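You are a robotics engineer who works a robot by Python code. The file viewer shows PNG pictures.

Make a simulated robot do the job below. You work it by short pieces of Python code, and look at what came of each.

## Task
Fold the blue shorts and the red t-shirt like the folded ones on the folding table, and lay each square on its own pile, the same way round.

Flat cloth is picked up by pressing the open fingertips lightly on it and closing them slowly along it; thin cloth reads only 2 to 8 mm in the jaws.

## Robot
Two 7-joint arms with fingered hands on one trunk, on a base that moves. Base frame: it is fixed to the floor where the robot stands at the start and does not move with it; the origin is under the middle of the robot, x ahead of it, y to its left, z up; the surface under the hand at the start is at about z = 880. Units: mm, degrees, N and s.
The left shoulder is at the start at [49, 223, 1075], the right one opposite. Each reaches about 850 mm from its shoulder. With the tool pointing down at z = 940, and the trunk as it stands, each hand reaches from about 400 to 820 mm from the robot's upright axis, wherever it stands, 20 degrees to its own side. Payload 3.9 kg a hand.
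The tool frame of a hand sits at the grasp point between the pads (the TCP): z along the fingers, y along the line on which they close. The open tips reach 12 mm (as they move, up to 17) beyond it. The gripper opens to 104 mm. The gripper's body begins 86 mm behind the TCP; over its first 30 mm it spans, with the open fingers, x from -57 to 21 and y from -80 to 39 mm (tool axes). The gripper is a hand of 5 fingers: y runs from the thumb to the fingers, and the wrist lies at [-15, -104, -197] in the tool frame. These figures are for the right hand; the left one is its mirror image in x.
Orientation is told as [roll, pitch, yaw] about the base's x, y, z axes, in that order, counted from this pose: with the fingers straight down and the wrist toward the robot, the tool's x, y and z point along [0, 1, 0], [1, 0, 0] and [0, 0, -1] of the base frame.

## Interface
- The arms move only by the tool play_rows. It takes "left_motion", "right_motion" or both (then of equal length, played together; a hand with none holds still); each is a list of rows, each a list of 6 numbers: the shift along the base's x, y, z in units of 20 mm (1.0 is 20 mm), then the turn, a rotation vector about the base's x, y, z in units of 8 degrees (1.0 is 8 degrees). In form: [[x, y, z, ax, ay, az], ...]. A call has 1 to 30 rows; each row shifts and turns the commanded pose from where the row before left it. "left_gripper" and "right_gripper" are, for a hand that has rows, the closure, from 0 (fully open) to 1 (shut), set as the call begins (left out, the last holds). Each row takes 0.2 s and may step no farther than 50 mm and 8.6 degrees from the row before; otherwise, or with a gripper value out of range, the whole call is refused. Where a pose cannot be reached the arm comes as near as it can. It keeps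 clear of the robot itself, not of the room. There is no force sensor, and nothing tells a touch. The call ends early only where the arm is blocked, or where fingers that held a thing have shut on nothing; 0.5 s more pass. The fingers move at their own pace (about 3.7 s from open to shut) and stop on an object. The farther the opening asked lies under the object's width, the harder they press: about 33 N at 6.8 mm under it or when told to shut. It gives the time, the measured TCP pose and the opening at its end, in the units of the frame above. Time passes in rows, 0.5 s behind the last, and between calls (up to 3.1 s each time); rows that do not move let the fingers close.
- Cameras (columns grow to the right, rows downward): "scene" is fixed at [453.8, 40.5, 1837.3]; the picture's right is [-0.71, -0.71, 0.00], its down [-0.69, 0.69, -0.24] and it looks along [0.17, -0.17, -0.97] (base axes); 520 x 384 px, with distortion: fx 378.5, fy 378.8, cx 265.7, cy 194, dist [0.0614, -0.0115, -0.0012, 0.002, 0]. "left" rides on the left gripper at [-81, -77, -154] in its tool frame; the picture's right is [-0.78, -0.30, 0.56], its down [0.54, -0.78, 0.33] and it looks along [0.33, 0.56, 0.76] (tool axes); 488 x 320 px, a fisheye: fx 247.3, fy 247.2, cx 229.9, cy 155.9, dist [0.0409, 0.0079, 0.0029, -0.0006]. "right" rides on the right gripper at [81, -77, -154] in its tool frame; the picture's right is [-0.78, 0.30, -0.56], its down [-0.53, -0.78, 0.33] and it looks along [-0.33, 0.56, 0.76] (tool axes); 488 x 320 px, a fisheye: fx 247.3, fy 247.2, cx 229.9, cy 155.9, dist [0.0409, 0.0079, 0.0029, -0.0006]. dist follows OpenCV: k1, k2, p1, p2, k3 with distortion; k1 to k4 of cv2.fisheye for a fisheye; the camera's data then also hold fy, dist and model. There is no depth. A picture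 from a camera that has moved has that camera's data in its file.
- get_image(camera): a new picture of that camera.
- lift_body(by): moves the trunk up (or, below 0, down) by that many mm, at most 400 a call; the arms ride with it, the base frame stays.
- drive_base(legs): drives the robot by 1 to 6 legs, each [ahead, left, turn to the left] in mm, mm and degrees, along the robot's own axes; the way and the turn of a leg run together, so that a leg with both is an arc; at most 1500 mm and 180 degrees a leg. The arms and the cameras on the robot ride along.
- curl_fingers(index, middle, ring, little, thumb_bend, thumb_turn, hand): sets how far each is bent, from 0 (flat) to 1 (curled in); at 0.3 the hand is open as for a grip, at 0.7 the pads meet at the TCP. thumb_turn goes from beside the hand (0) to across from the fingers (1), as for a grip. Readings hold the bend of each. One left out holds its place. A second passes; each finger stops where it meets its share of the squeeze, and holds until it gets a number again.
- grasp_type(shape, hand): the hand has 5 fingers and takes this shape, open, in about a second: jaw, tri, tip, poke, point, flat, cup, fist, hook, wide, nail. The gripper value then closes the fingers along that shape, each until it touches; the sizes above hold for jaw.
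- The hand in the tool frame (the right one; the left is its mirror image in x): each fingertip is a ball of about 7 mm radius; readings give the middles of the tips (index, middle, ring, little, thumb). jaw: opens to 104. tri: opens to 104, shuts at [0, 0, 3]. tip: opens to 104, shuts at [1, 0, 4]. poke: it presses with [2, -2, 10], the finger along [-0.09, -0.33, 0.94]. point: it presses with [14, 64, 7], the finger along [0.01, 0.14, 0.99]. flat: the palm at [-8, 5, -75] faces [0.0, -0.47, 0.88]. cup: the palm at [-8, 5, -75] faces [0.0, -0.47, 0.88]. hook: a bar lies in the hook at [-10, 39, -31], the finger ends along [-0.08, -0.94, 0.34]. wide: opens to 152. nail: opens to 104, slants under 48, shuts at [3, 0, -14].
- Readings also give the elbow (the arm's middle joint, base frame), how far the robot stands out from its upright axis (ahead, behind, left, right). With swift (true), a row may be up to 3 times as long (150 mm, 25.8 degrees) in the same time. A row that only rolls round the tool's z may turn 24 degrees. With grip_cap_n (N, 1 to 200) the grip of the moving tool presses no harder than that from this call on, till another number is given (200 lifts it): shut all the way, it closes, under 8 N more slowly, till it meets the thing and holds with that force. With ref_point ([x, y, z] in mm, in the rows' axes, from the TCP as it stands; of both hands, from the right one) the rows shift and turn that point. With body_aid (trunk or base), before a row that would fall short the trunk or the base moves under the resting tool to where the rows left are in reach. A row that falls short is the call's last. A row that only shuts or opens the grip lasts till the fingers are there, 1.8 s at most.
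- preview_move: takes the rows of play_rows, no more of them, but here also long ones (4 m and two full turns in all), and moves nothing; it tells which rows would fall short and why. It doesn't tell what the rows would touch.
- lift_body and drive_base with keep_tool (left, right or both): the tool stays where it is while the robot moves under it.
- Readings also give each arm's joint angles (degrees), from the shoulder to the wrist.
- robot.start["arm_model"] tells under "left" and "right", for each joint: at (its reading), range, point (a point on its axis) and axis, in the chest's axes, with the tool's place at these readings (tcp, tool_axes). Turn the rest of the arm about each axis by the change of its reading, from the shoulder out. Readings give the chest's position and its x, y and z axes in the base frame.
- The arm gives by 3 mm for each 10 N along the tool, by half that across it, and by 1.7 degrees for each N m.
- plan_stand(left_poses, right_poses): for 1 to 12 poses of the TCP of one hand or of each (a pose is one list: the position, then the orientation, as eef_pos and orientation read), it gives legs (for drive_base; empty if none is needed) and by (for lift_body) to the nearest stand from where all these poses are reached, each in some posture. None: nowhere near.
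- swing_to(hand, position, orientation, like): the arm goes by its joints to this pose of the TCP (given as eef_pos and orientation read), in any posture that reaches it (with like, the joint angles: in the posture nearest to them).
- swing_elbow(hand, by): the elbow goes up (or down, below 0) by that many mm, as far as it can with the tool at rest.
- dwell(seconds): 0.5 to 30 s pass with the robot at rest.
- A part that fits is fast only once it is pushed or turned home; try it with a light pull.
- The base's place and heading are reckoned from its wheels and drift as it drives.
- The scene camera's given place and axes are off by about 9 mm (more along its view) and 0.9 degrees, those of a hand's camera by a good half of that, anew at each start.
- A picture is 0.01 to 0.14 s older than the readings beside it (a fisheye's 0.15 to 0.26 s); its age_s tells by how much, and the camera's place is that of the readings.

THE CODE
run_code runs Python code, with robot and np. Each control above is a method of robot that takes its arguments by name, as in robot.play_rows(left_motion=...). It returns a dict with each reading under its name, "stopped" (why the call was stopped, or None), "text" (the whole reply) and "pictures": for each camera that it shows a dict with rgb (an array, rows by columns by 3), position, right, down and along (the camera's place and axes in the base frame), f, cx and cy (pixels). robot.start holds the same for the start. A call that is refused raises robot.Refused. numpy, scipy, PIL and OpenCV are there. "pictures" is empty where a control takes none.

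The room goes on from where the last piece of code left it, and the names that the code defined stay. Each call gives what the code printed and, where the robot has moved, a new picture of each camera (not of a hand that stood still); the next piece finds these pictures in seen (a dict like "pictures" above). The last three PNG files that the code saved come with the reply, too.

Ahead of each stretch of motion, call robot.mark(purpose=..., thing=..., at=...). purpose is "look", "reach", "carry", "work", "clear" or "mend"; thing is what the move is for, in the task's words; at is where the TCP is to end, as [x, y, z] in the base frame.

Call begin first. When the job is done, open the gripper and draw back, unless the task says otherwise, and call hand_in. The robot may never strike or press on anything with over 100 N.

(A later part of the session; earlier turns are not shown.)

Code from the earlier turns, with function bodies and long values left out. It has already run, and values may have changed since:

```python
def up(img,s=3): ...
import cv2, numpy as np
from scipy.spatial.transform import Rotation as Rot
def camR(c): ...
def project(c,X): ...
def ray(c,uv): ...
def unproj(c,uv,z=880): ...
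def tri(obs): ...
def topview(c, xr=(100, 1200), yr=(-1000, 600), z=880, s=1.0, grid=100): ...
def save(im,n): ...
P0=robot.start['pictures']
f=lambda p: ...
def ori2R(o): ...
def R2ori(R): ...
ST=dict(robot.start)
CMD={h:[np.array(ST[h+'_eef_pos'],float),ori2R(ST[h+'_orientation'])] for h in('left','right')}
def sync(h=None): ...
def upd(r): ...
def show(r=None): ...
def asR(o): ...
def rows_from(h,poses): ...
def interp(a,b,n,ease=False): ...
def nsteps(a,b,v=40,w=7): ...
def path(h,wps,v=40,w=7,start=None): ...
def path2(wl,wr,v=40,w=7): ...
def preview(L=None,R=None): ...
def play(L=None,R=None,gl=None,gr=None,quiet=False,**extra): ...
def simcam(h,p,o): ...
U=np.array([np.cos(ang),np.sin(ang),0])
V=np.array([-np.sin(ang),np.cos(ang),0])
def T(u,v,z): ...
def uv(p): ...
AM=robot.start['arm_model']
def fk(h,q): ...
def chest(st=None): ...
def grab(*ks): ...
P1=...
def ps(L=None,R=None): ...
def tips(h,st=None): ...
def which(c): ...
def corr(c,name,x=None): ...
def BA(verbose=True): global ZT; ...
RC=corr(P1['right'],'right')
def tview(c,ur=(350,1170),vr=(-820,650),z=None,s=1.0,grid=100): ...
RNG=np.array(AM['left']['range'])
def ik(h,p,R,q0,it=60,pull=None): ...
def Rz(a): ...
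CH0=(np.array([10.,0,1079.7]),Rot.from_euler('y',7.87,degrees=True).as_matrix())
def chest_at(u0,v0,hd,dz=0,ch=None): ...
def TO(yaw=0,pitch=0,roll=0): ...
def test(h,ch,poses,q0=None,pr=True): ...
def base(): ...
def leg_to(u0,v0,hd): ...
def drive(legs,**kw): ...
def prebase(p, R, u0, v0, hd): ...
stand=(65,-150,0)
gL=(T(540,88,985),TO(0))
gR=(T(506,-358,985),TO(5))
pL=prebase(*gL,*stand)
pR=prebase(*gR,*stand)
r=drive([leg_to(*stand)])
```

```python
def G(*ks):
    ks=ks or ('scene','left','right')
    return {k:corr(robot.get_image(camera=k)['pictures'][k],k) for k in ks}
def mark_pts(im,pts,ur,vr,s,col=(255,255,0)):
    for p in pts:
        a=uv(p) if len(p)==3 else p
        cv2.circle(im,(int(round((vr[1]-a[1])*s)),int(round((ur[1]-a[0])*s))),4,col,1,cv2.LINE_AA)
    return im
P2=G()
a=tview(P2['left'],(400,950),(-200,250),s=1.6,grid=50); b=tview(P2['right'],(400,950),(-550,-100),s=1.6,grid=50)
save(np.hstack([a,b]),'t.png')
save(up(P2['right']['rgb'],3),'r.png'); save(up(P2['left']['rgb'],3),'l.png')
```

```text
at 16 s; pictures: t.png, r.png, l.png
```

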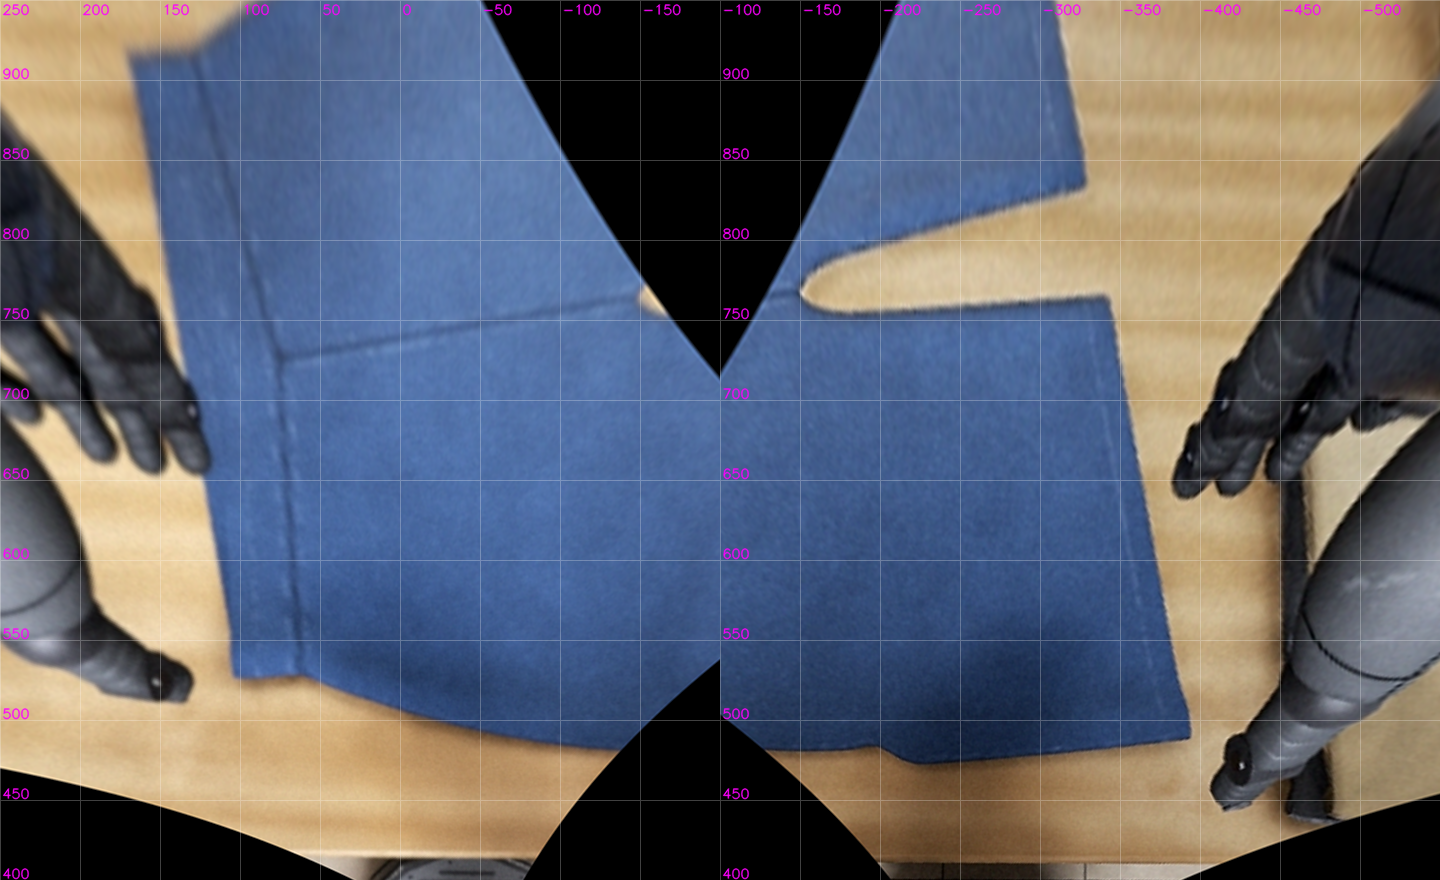

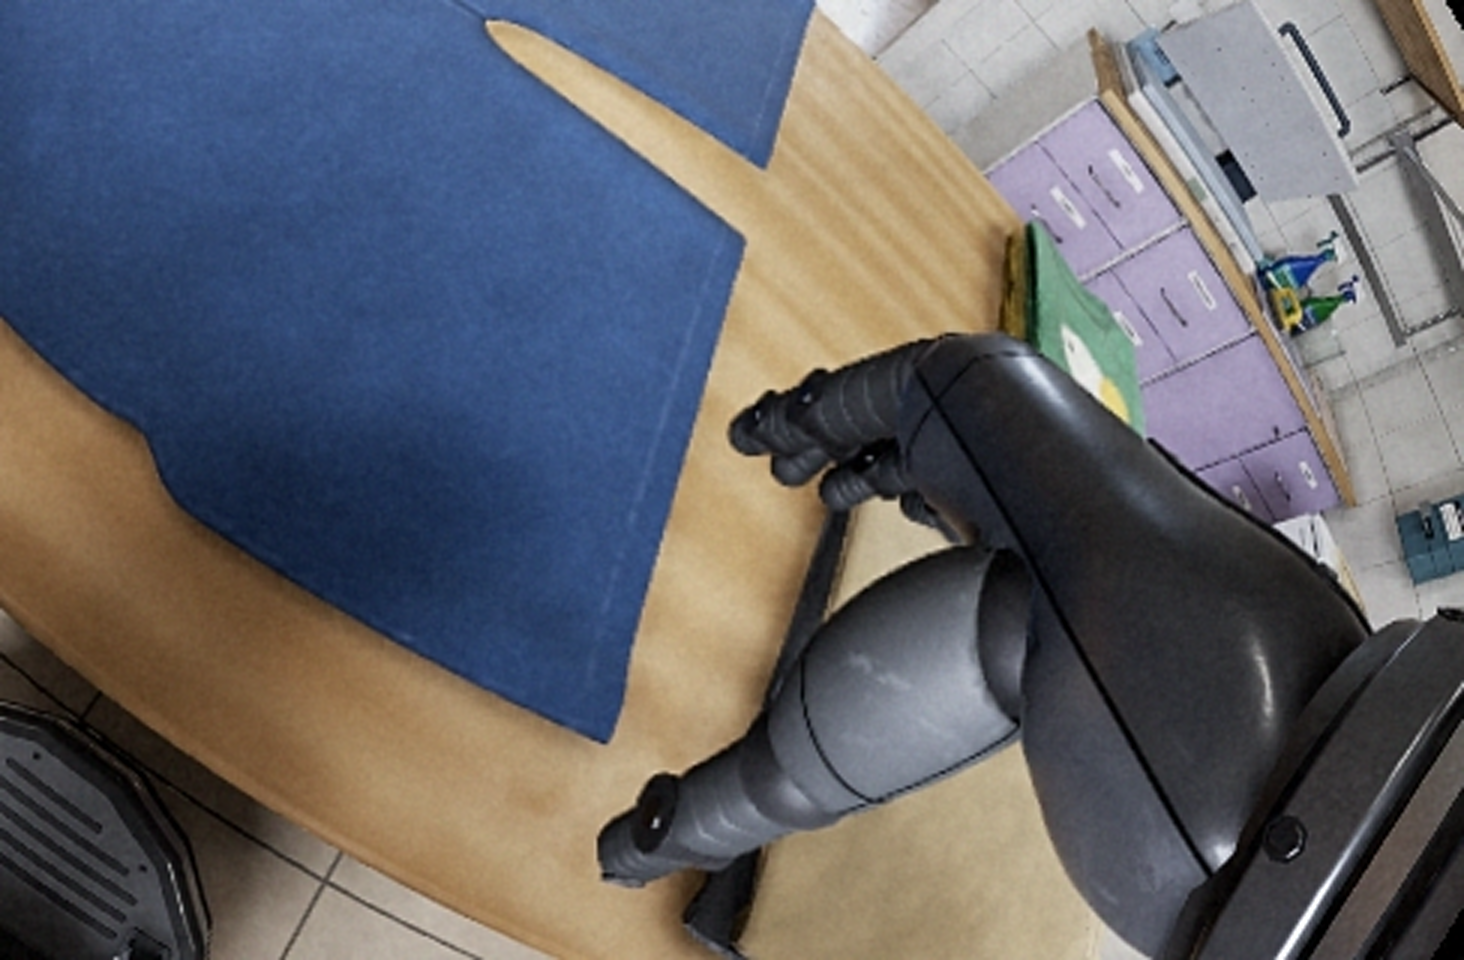

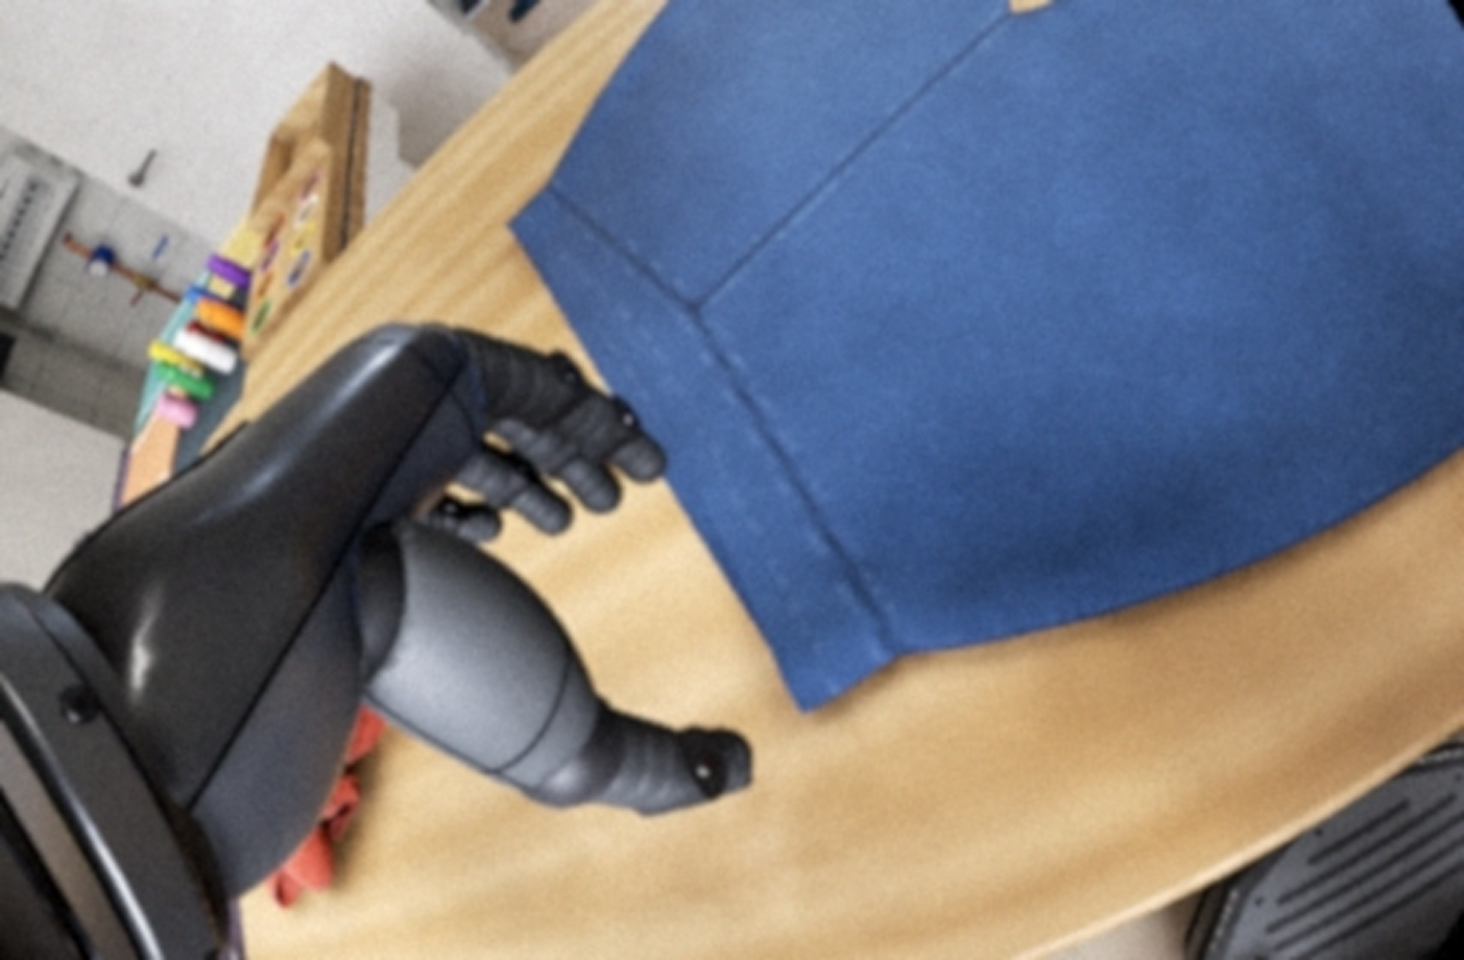

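```python
aL=(T(536,84,893),TO(6)); aR=(T(504,-364,893),TO(7))
L=interp(CMD['left'],(aL[0]+[0,0,14],aL[1]),6,ease=True); R=interp(CMD['right'],(aR[0]+[0,0,14],aR[1]),6,ease=True)
L+=interp(L[-1],aL,4); R+=interp(R[-1],aR,4)
robot.mark(purpose='reach',thing='blue shorts',at=aL[0].round().tolist())
r=play(L,R,gl=0.52,gr=0.52)
for h in('left','right'): print(ST[h+'_fingertips'],ST[h+'_bend'],tips(h)[:,2].round(1))
def hands(s=2,crop=True):
    Pn=G(); ims=[]
    for h in('left','right'):
        im=Pn[h]['rgb']
        if crop: im=im[60:300,110:390] if h=='left' else im[60:300,70:350]
        ims.append(up(np.ascontiguousarray(im),s if not crop else 2.7))
    save(np.hstack(ims),'h.png'); return Pn
P3=hands()
```

```text
t 18.4 base [7.2, -159.5, -21.3] chest [16.2, -163.3, 1079.1]
  left [530.7, -112.8, 894.0] [-0.2, -0.1, -15.0] gap 49.8 err [0.2 0.9 1. ] q [105, 63, -94, 128, 58, -78, 75]
  right [339.9, -519.7, 893.8] [-0.3, 0.1, -14.0] gap 49.4 err [-0.2  0.7  0.8] q [99, 65, -87, 132, 60, -75, 64]
[[-6.1, 31.1, 3.5], [11.0, 32.0, 3.4], [27.1, 33.2, 0.1], [41.8, 34.5, -12.5], [-0.5, -32.8, 1.9]] [0.51, 0.51, 0.51, 0.51, 0.5, 1.0] [890.6 890.6 893.9 906.4 892. ]
[[5.8, 31.8, 3.9], [-10.8, 32.2, 4.3], [-27.3, 32.6, -0.5], [-42.2, 34.8, -12.3], [0.3, -33.0, 2.9]] [0.51, 0.51, 0.51, 0.51, 0.5, 1.0] [889.8 889.5 894.4 906.3 891. ]
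at 18 s; pictures: scene, right, left, h.png
```

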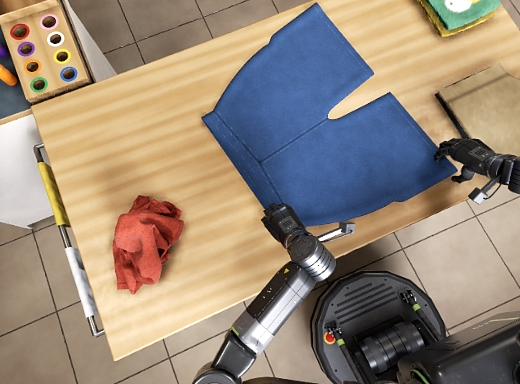

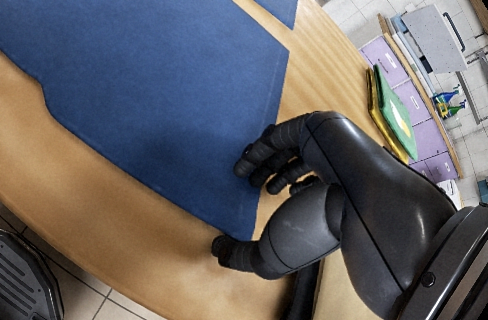

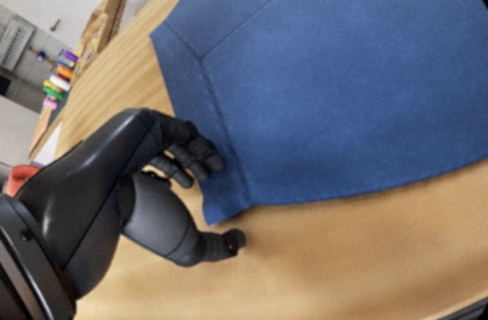

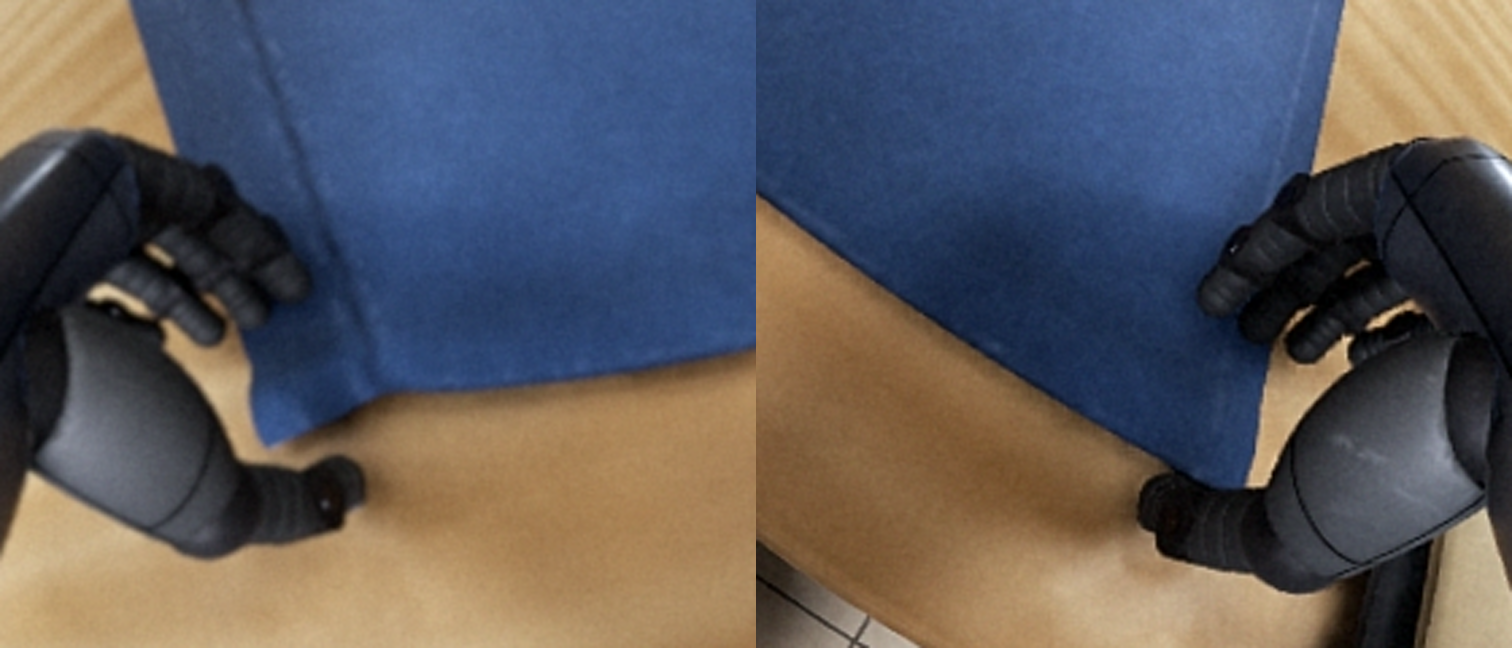

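```python
def dz(h,d,n=2): return interp(CMD[h],(CMD[h][0]+np.array([0,0,d]),CMD[h][1]),n)
r=play(dz('left',-4),dz('right',-4))
for h in('left','right'): print(ST[h+'_fingertips'],ST[h+'_bend'],tips(h)[:,2].round(1))
```

```text
t 19.3 base [7.2, -159.5, -21.3] chest [14.8, -162.9, 1079.2]
  left [530.1, -113.1, 893.3] [-0.2, -0.7, -14.8] gap 49.4 err [-0.4  0.6  4.3] q [104, 63, -94, 128, 57, -78, 76]
  right [339.9, -519.6, 892.5] [-0.1, -0.6, -14.0] gap 50.2 err [-0.2  0.8  3.5] q [98, 65, -87, 132, 59, -74, 64]
[[-6.2, 32.5, 4.5], [11.0, 32.0, 3.4], [27.1, 33.2, 0.1], [41.8, 34.5, -12.5], [-0.5, -32.8, 1.9]] [0.51, 0.51, 0.51, 0.51, 0.5, 1.0] [889.2 890.3 893.5 906.1 891. ]
[[5.8, 31.8, 3.9], [-11.0, 31.6, 3.1], [-27.3, 32.6, -0.5], [-42.2, 34.8, -12.3], [0.3, -33.0, 2.9]] [0.51, 0.51, 0.51, 0.51, 0.5, 1.0] [888.9 889.8 893.4 905.2 889.3]
at 19 s; pictures: scene
```

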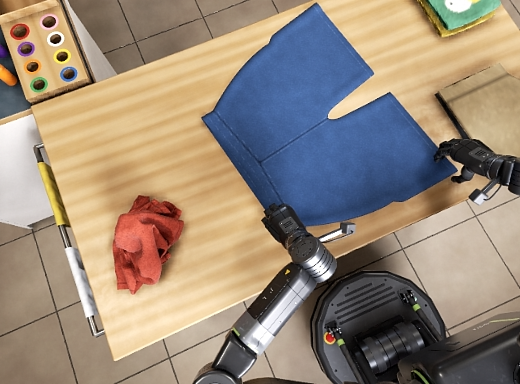

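```python
robot.mark(purpose='work',thing='blue shorts',at=CMD['left'][0].round().tolist())
r=play(dz('left',1,10),dz('right',1,10),gl=1,gr=1)
for h in('left','right'): print(ST[h+'_fingertips'],ST[h+'_bend'],tips(h)[:,2].round(1))
P3=hands()
```

```text
t 24.4 base [7.2, -159.5, -21.3] chest [15.4, -163.1, 1079.1]
  left [529.9, -114.1, 893.0] [-0.3, -0.4, -15.0] gap 6.5 err [-0.6 -0.4  3. ] q [104, 63, -94, 128, 57, -78, 76]
  right [340.2, -519.6, 894.5] [0.0, -0.4, -14.0] gap 0.0 err [0.1 0.8 4.5] q [98, 65, -87, 132, 60, -74, 64]
[[-3.5, 15.0, 3.6], [11.2, 13.7, 2.4], [27.2, 11.2, 1.3], [43.4, 13.1, -11.7], [0.5, 1.1, 1.0]] [0.65, 0.66, 0.67, 0.67, 0.7, 1.0] [889.5 890.6 891.6 904.6 892. ]
[[6.2, 8.4, 6.0], [-8.8, 8.5, 3.3], [-27.1, 0.0, 1.0], [-43.1, 2.4, -12.1], [0.9, -4.5, 2.6]] [0.65, 0.69, 0.72, 0.72, 0.7, 1.0] [888.6 891.3 893.5 906.6 891.9]
at 24 s; pictures: scene, right, left, h.png
```

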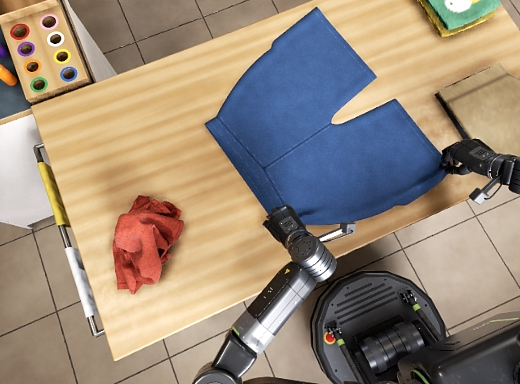

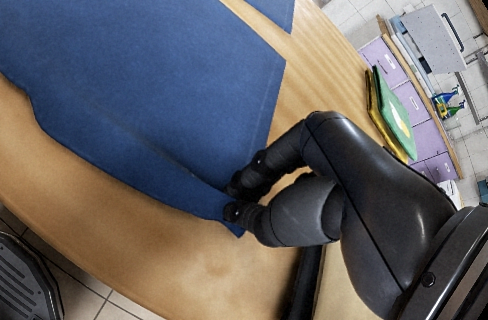

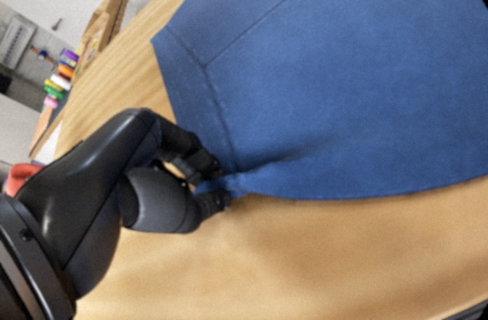

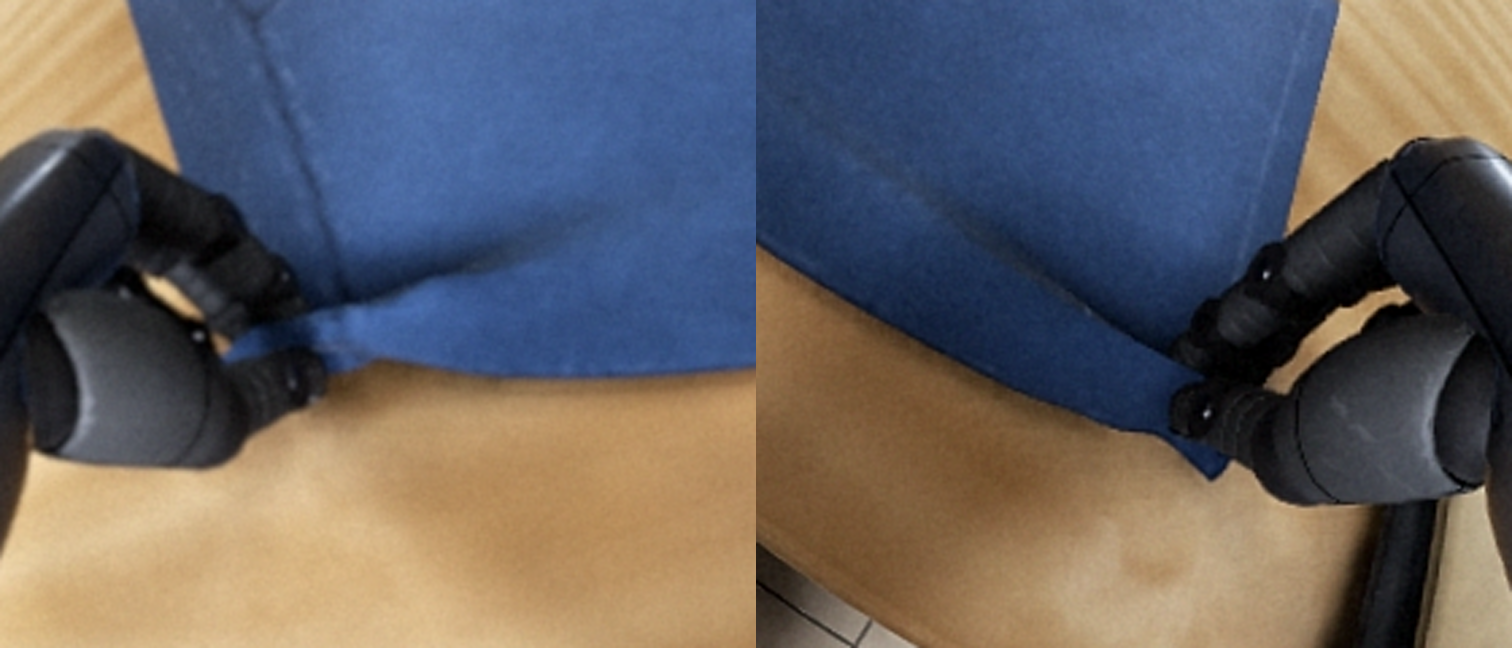

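```python
bL=(T(532,80,965),TO(4)); bR=(T(480,-366,975),TO(4))
robot.mark(purpose='work',thing='blue shorts',at=bL[0].round().tolist())
r=play(interp(CMD['left'],bL,7,ease=True),interp(CMD['right'],bR,7,ease=True))
P3=hands()
save(tview(P3['scene']),'ts.png')
```

```text
t 26.9 base [7.2, -159.5, -21.3] chest [16.4, -163.4, 1079.6]
  left [523.9, -115.8, 964.2] [-0.2, 0.2, -17.2] gap 6.5 err [-1.4  0.2 -0.8] q [111, 62, -87, 126, 70, -84, 69]
  right [317.4, -512.8, 975.0] [0.2, -0.1, -17.1] gap 0.0 err [0.4 0.9 0. ] q [110, 65, -80, 134, 74, -85, 65]
at 27 s; pictures: scene, right, left, h.png, ts.png
```

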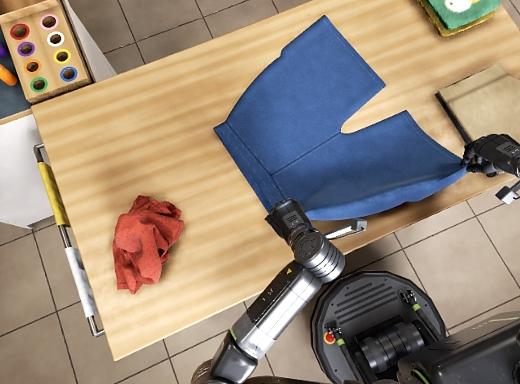

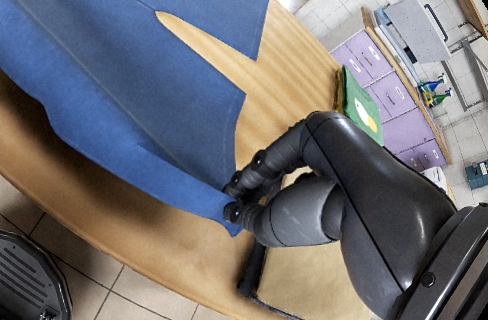

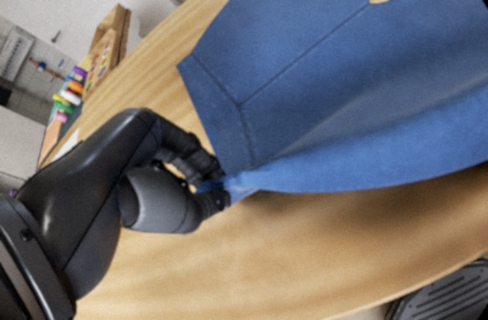

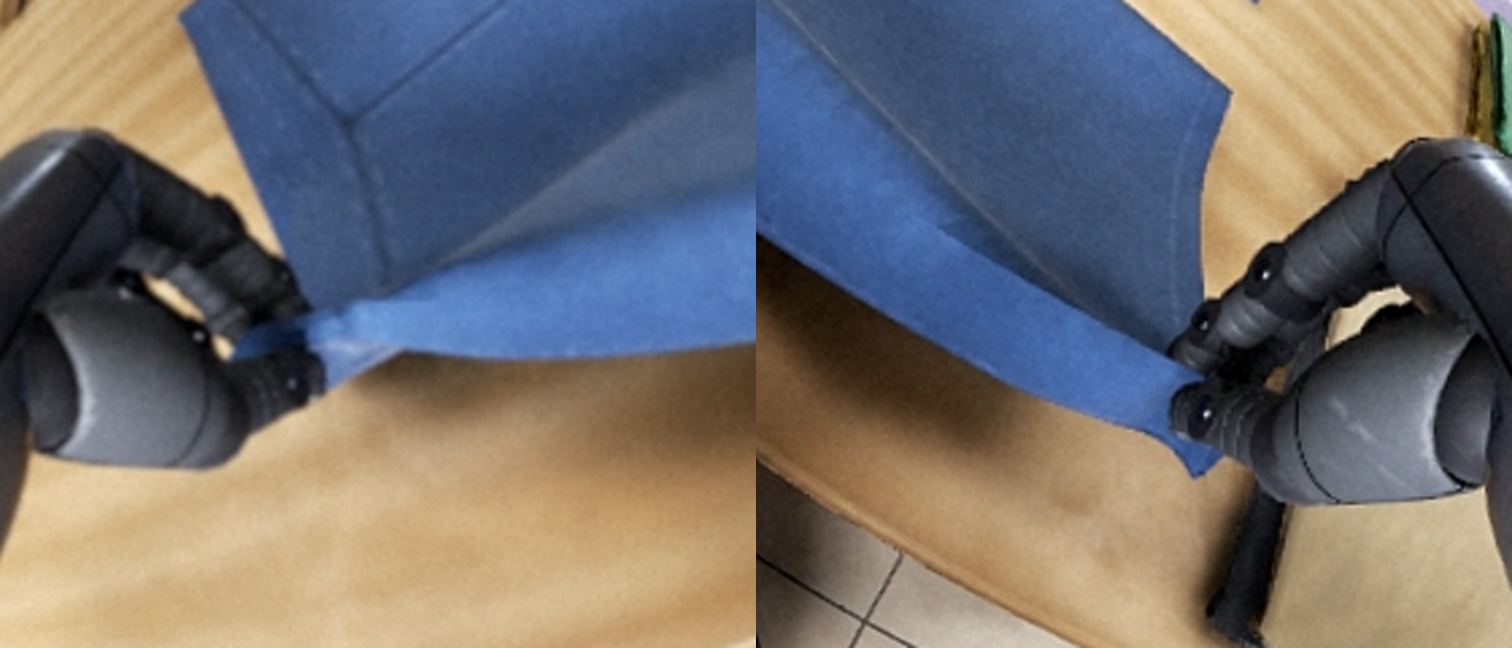

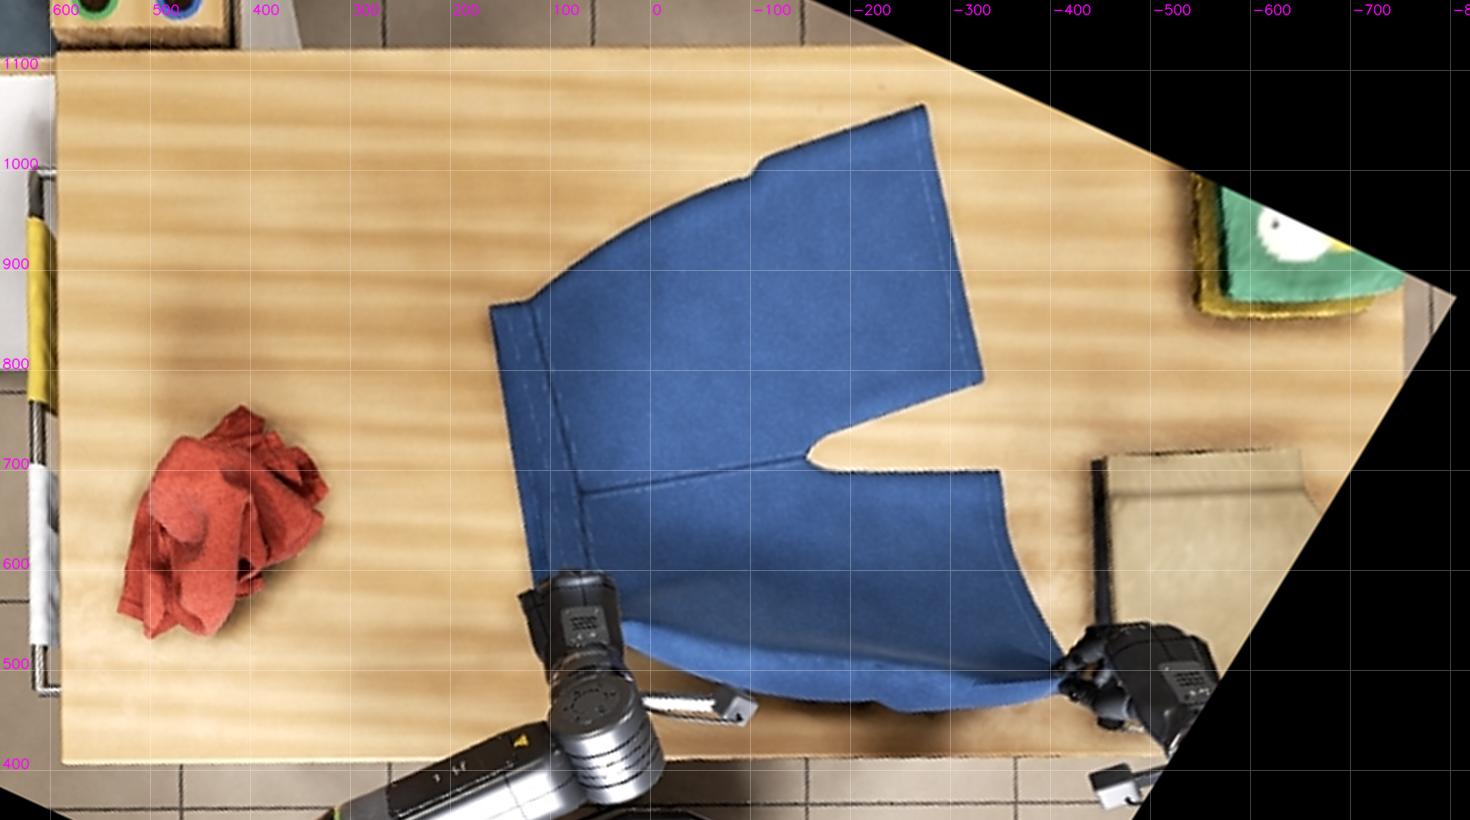

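```python
bL=(T(540,68,1035),TO(-6)); bR=(T(405,-345,1130),TO(-6))
print(np.linalg.norm(bL[0]-bR[0]))
L=interp(CMD['left'],bL,12,ease=True); R=interp(CMD['right'],bR,12,ease=True)
r=preview(L,R)
if 'every row is in reach' in r['text']:
    robot.mark(purpose='work',thing='blue shorts',at=bR[0].round().tolist())
    r=play(L,R)
    P3=hands(); save(tview(P3['scene']),'ts.png')
```

```text
444.76847909895764
every row is in reach
left fingertips at the last pose, as now bent (base frame): [[538.0, -141.0, 1032.0], [544.0, -126.0, 1032.0], [549.0, -111.0, 1034.0], [558.0, -98.0, 1047.0], [528.0, -131.0, 1034.0]]
right fingertips at the last pose, as now bent (base frame): [[265.0, -464.0, 1124.0], [258.0, -479.0, 1126.0], [242.0, -491.0, 1129.0], [237.0, -506.0, 1142.0], [250.0, -463.0, 1127.0]]
t 30.0 base [7.2, -159.5, -21.3] chest [16.8, -163.3, 1078.0]
  left [527.2, -130.0, 1035.2] [-0.3, 0.1, -26.8] gap 6.5 err [-1.3  0.   0.2] q [119, 59, -83, 118, 81, -85, 55]
  right [254.9, -466.3, 1130.5] [0.0, -0.2, -26.8] gap 0.0 err [0.4 0.9 0.5] q [141, 54, -77, 127, 102, -105, 78]
at 31 s; pictures: scene, right, left, h.png, ts.png
```

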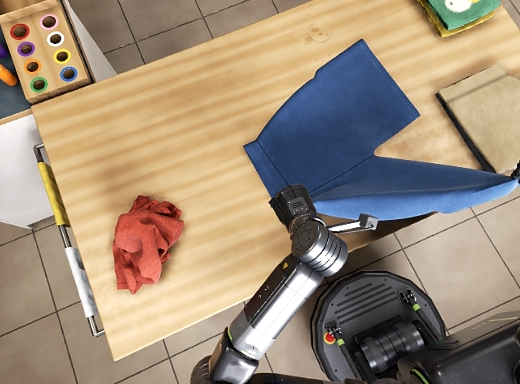

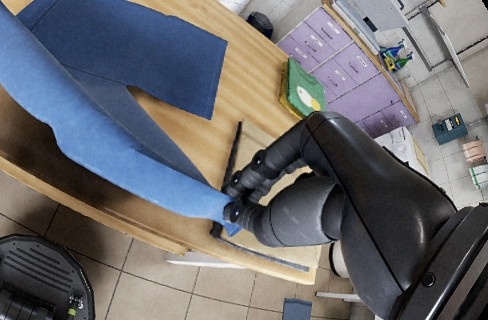

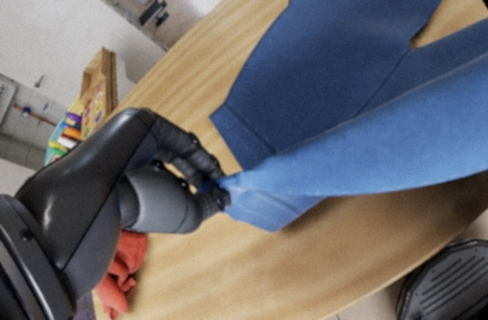

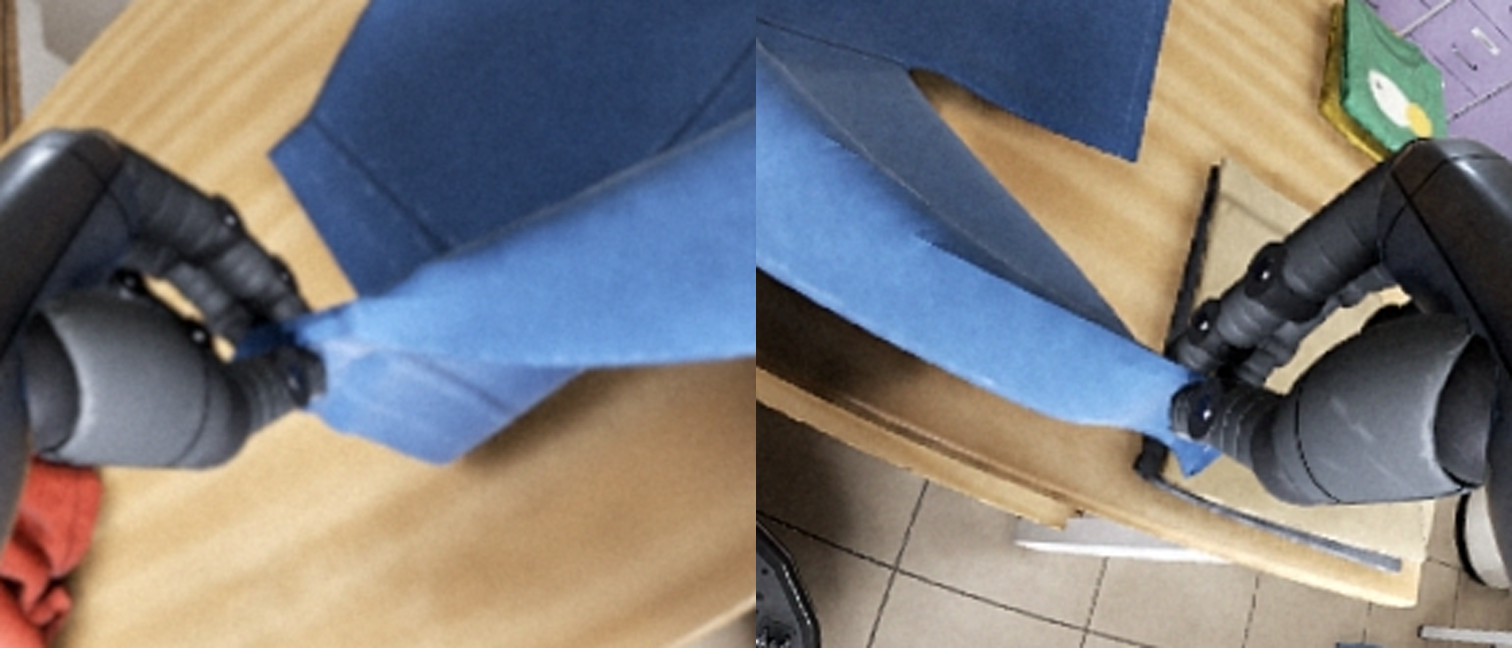

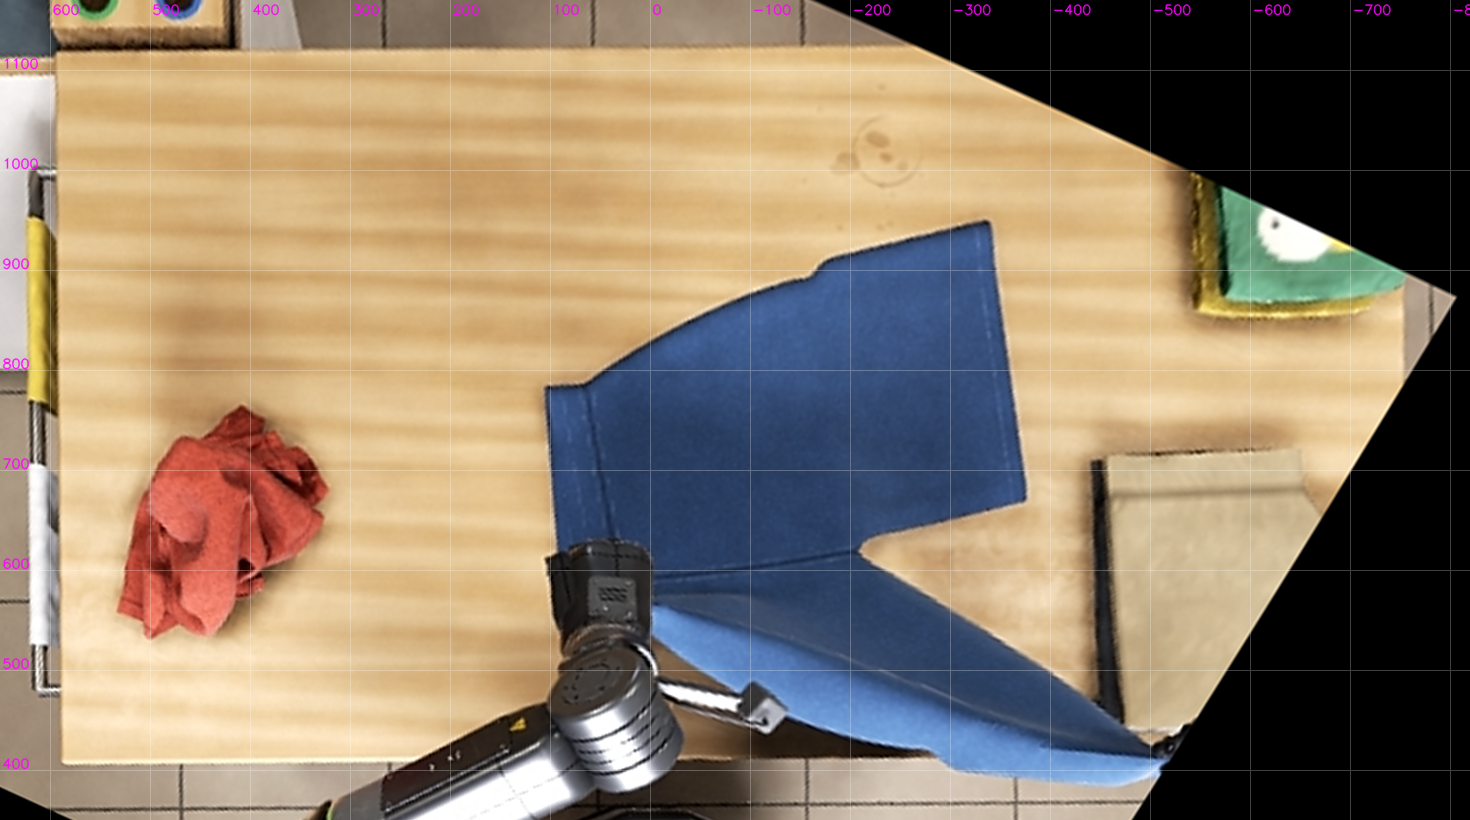

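```python
def seg(im,kind):
    hsv=cv2.cvtColor(im,cv2.COLOR_RGB2HSV); h,s,v=[hsv[...,i].astype(int) for i in range(3)]
    if kind=='blue': return ((h>95)&(h<125)&(s>70)&(v>35)).astype(np.uint8)
    if kind=='red': return (((h<9)|(h>170))&(s>110)&(v>40)).astype(np.uint8)
def polyuv(c,kind,z=None,eps=4,ur=(350,1170),vr=(-820,650)):
    im=tview(c,ur,vr,z=z,s=1,grid=0); m=seg(im,kind)
    cs,_=cv2.findContours(m,cv2.RETR_EXTERNAL,cv2.CHAIN_APPROX_NONE); c0=max(cs,key=cv2.contourArea)
    a=cv2.approxPolyDP(c0,eps,True)[:,0]; return np.c_[ur[1]-a[:,1],vr[1]-a[:,0]],cv2.contourArea(c0)
print(polyuv(P3['scene'],'blue')[0].tolist())
print(polyuv(P3['right'],'blue')[0].tolist())
print(polyuv(P3['left'],'blue')[0].tolist())
print(polyuv(corr(P0['scene'],'scene'),'blue'))
for u in (900,930,960):
    l,b=ps([list(T(745,80,900))+[0,0,-21]],[list(T(u,-330,900))+[0,0,-21]]); print(u,l,b)
save(up(P3['right']['rgb'],3),'r.png')
```

```text
[[781, 102], [618, 90], [632, 61], [631, 28], [623, 5], [599, -4], [540, 2], [481, -86], [475, -84], [486, -105], [449, -143], [425, -226], [423, -276], [400, -314], [388, -469], [405, -507], [396, -511], [409, -519], [441, -472], [456, -463], [459, -449], [618, -206], [629, -211], [637, -225], [672, -374], [946, -336], [911, -182], [891, -159], [878, -108], [846, -35], [786, 61]]
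[[478, -515], [481, -489], [494, -483], [479, -489], [480, -472], [502, -468], [522, -483], [518, -489], [497, -484], [496, -501], [500, -492], [519, -499], [521, -488], [524, -494], [532, -487], [527, -447], [531, -416], [568, -340], [616, -212], [630, -196], [641, -202], [646, -217], [650, -291], [670, -379], [946, -341], [910, -191], [890, -167], [882, -127], [860, -71], [861, -58], [772, 26], [711, 96], [645, 92], [661, 152], [509, 1], [491, -72], [488, -123], [459, -165], [453, -255], [455, -368], [471, -447], [466, -476], [453, -492]]
[[901, -182], [884, -163], [870, -106], [839, -32], [785, 58], [783, 95], [647, 91], [675, 144], [669, 149], [681, 164], [668, 179], [644, 134], [618, 131], [611, 136], [616, 146], [612, 148], [545, 93], [542, 11], [483, -82], [444, -160], [515, -249], [579, -352], [612, -243], [626, -218], [640, -229], [644, -273], [660, -338], [774, -251]]
(array([[1110, -268],
       [1065, -110],
       [1042,  -82],
       [1025,  -26],
       [ 998,   26],
       [ 912,  139],
       [ 905,  176],
       [ 524,  103],
       [ 526,   65],
       [ 501,   -9],
       [ 483, -112],
       [ 486, -195],
       [ 476, -217],
       [ 489, -387],
       [ 588, -367],
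       [ 608, -318],
       [ 620, -320],
       [ 621, -336],
       [ 636, -341],
       [ 643, -355],
       [ 764, -332],
       [ 751, -163],
       [ 766, -140],
       [ 778, -147],
       [ 790, -167],
       [ 837, -318]], dtype=int32), 244541.5)
900 [[75.0, 0.0, 0.0], [0.0, 0.0, 15.0]] -100.0
930 [[75.0, 0.0, 0.0], [0.0, 0.0, 15.0]] -100.0
960 [[75.0, 0.0, 0.0], [0.0, 0.0, 15.0]] -100.0
at 31 s; pictures: scene, r.png
```

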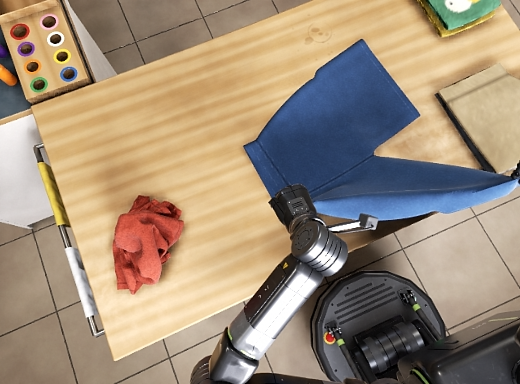

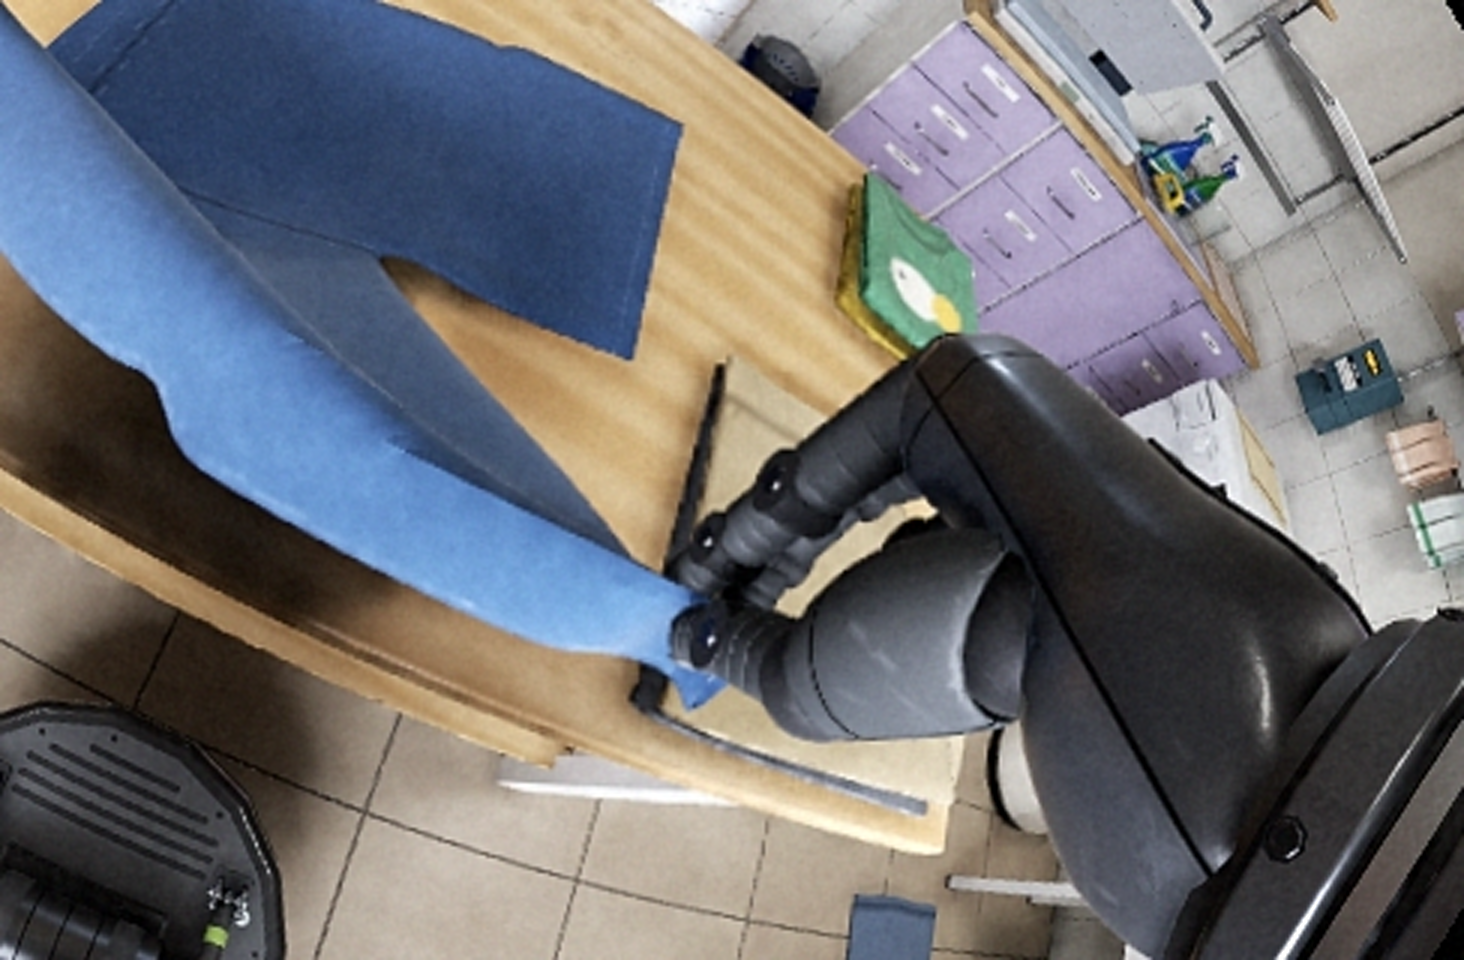

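```python
bL=(T(572,66,1025),TO(0)); bR=(T(575,-360,1128),TO(0))
robot.mark(purpose='work',thing='blue shorts',at=T(880,-335,960).round().tolist())
r=play(interp(CMD['left'],bL,7,ease=True),interp(CMD['right'],bR,7,ease=True),quiet=True)
r=drive([[80,0,0]])
mL=(T(690,68,995),TO(4)); mR=(T(770,-352,1065),TO(4))
cL=(T(718,72,955),TO(7)); cR=(T(855,-338,985),TO(7))
L,R=path2([mL,cL],[mR,cR],v=25)
r=preview(L,R)
if 'every row is in reach' in r['text']:
    r=play(L,R)
P3=hands(); save(tview(P3['scene']),'ts.png')
```

```text
t 34.5 base [81.7, -189.5, -21.8] chest [91.5, -193.0, 1079.0]
  left [630.7, -171.5, 1025.1] [0.0, -0.1, -20.8] gap 6.1 err [0. 0. 0.] q [117, 55, -85, 114, 76, -86, 60]
  right [482.2, -570.2, 1128.7] [-0.1, -0.1, -20.7] gap 0.0 err [0. 0. 0.] q [128, 47, -83, 100, 86, -92, 51]
  stand uv [ 144.2 -147.6] -0.8
every row is in reach
left fingertips at the last pose, as now bent (base frame): [[710.0, -198.0, 952.0], [712.0, -183.0, 953.0], [713.0, -167.0, 954.0], [719.0, -152.0, 967.0], [697.0, -191.0, 954.0]]
right fingertips at the last pose, as now bent (base frame): [[687.0, -617.0, 979.0], [683.0, -633.0, 981.0], [671.0, -648.0, 984.0], [669.0, -664.0, 997.0], [673.0, -620.0, 982.0]]
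t 38.1 base [81.6, -189.4, -21.8] chest [92.4, -193.0, 1079.9]
  left [696.6, -190.5, 955.0] [-0.1, 0.1, -14.3] gap 6.1 err [ 0.5 -0.4  0. ] q [108, 49, -89, 103, 66, -79, 63]
  right [677.6, -622.0, 984.7] [0.2, 0.1, -14.2] gap 0.0 err [ 0.5 -0.  -0.3] q [107, 26, -86, 58, 77, -67, 26]
at 38 s; pictures: scene, right, left, h.png, ts.png
```

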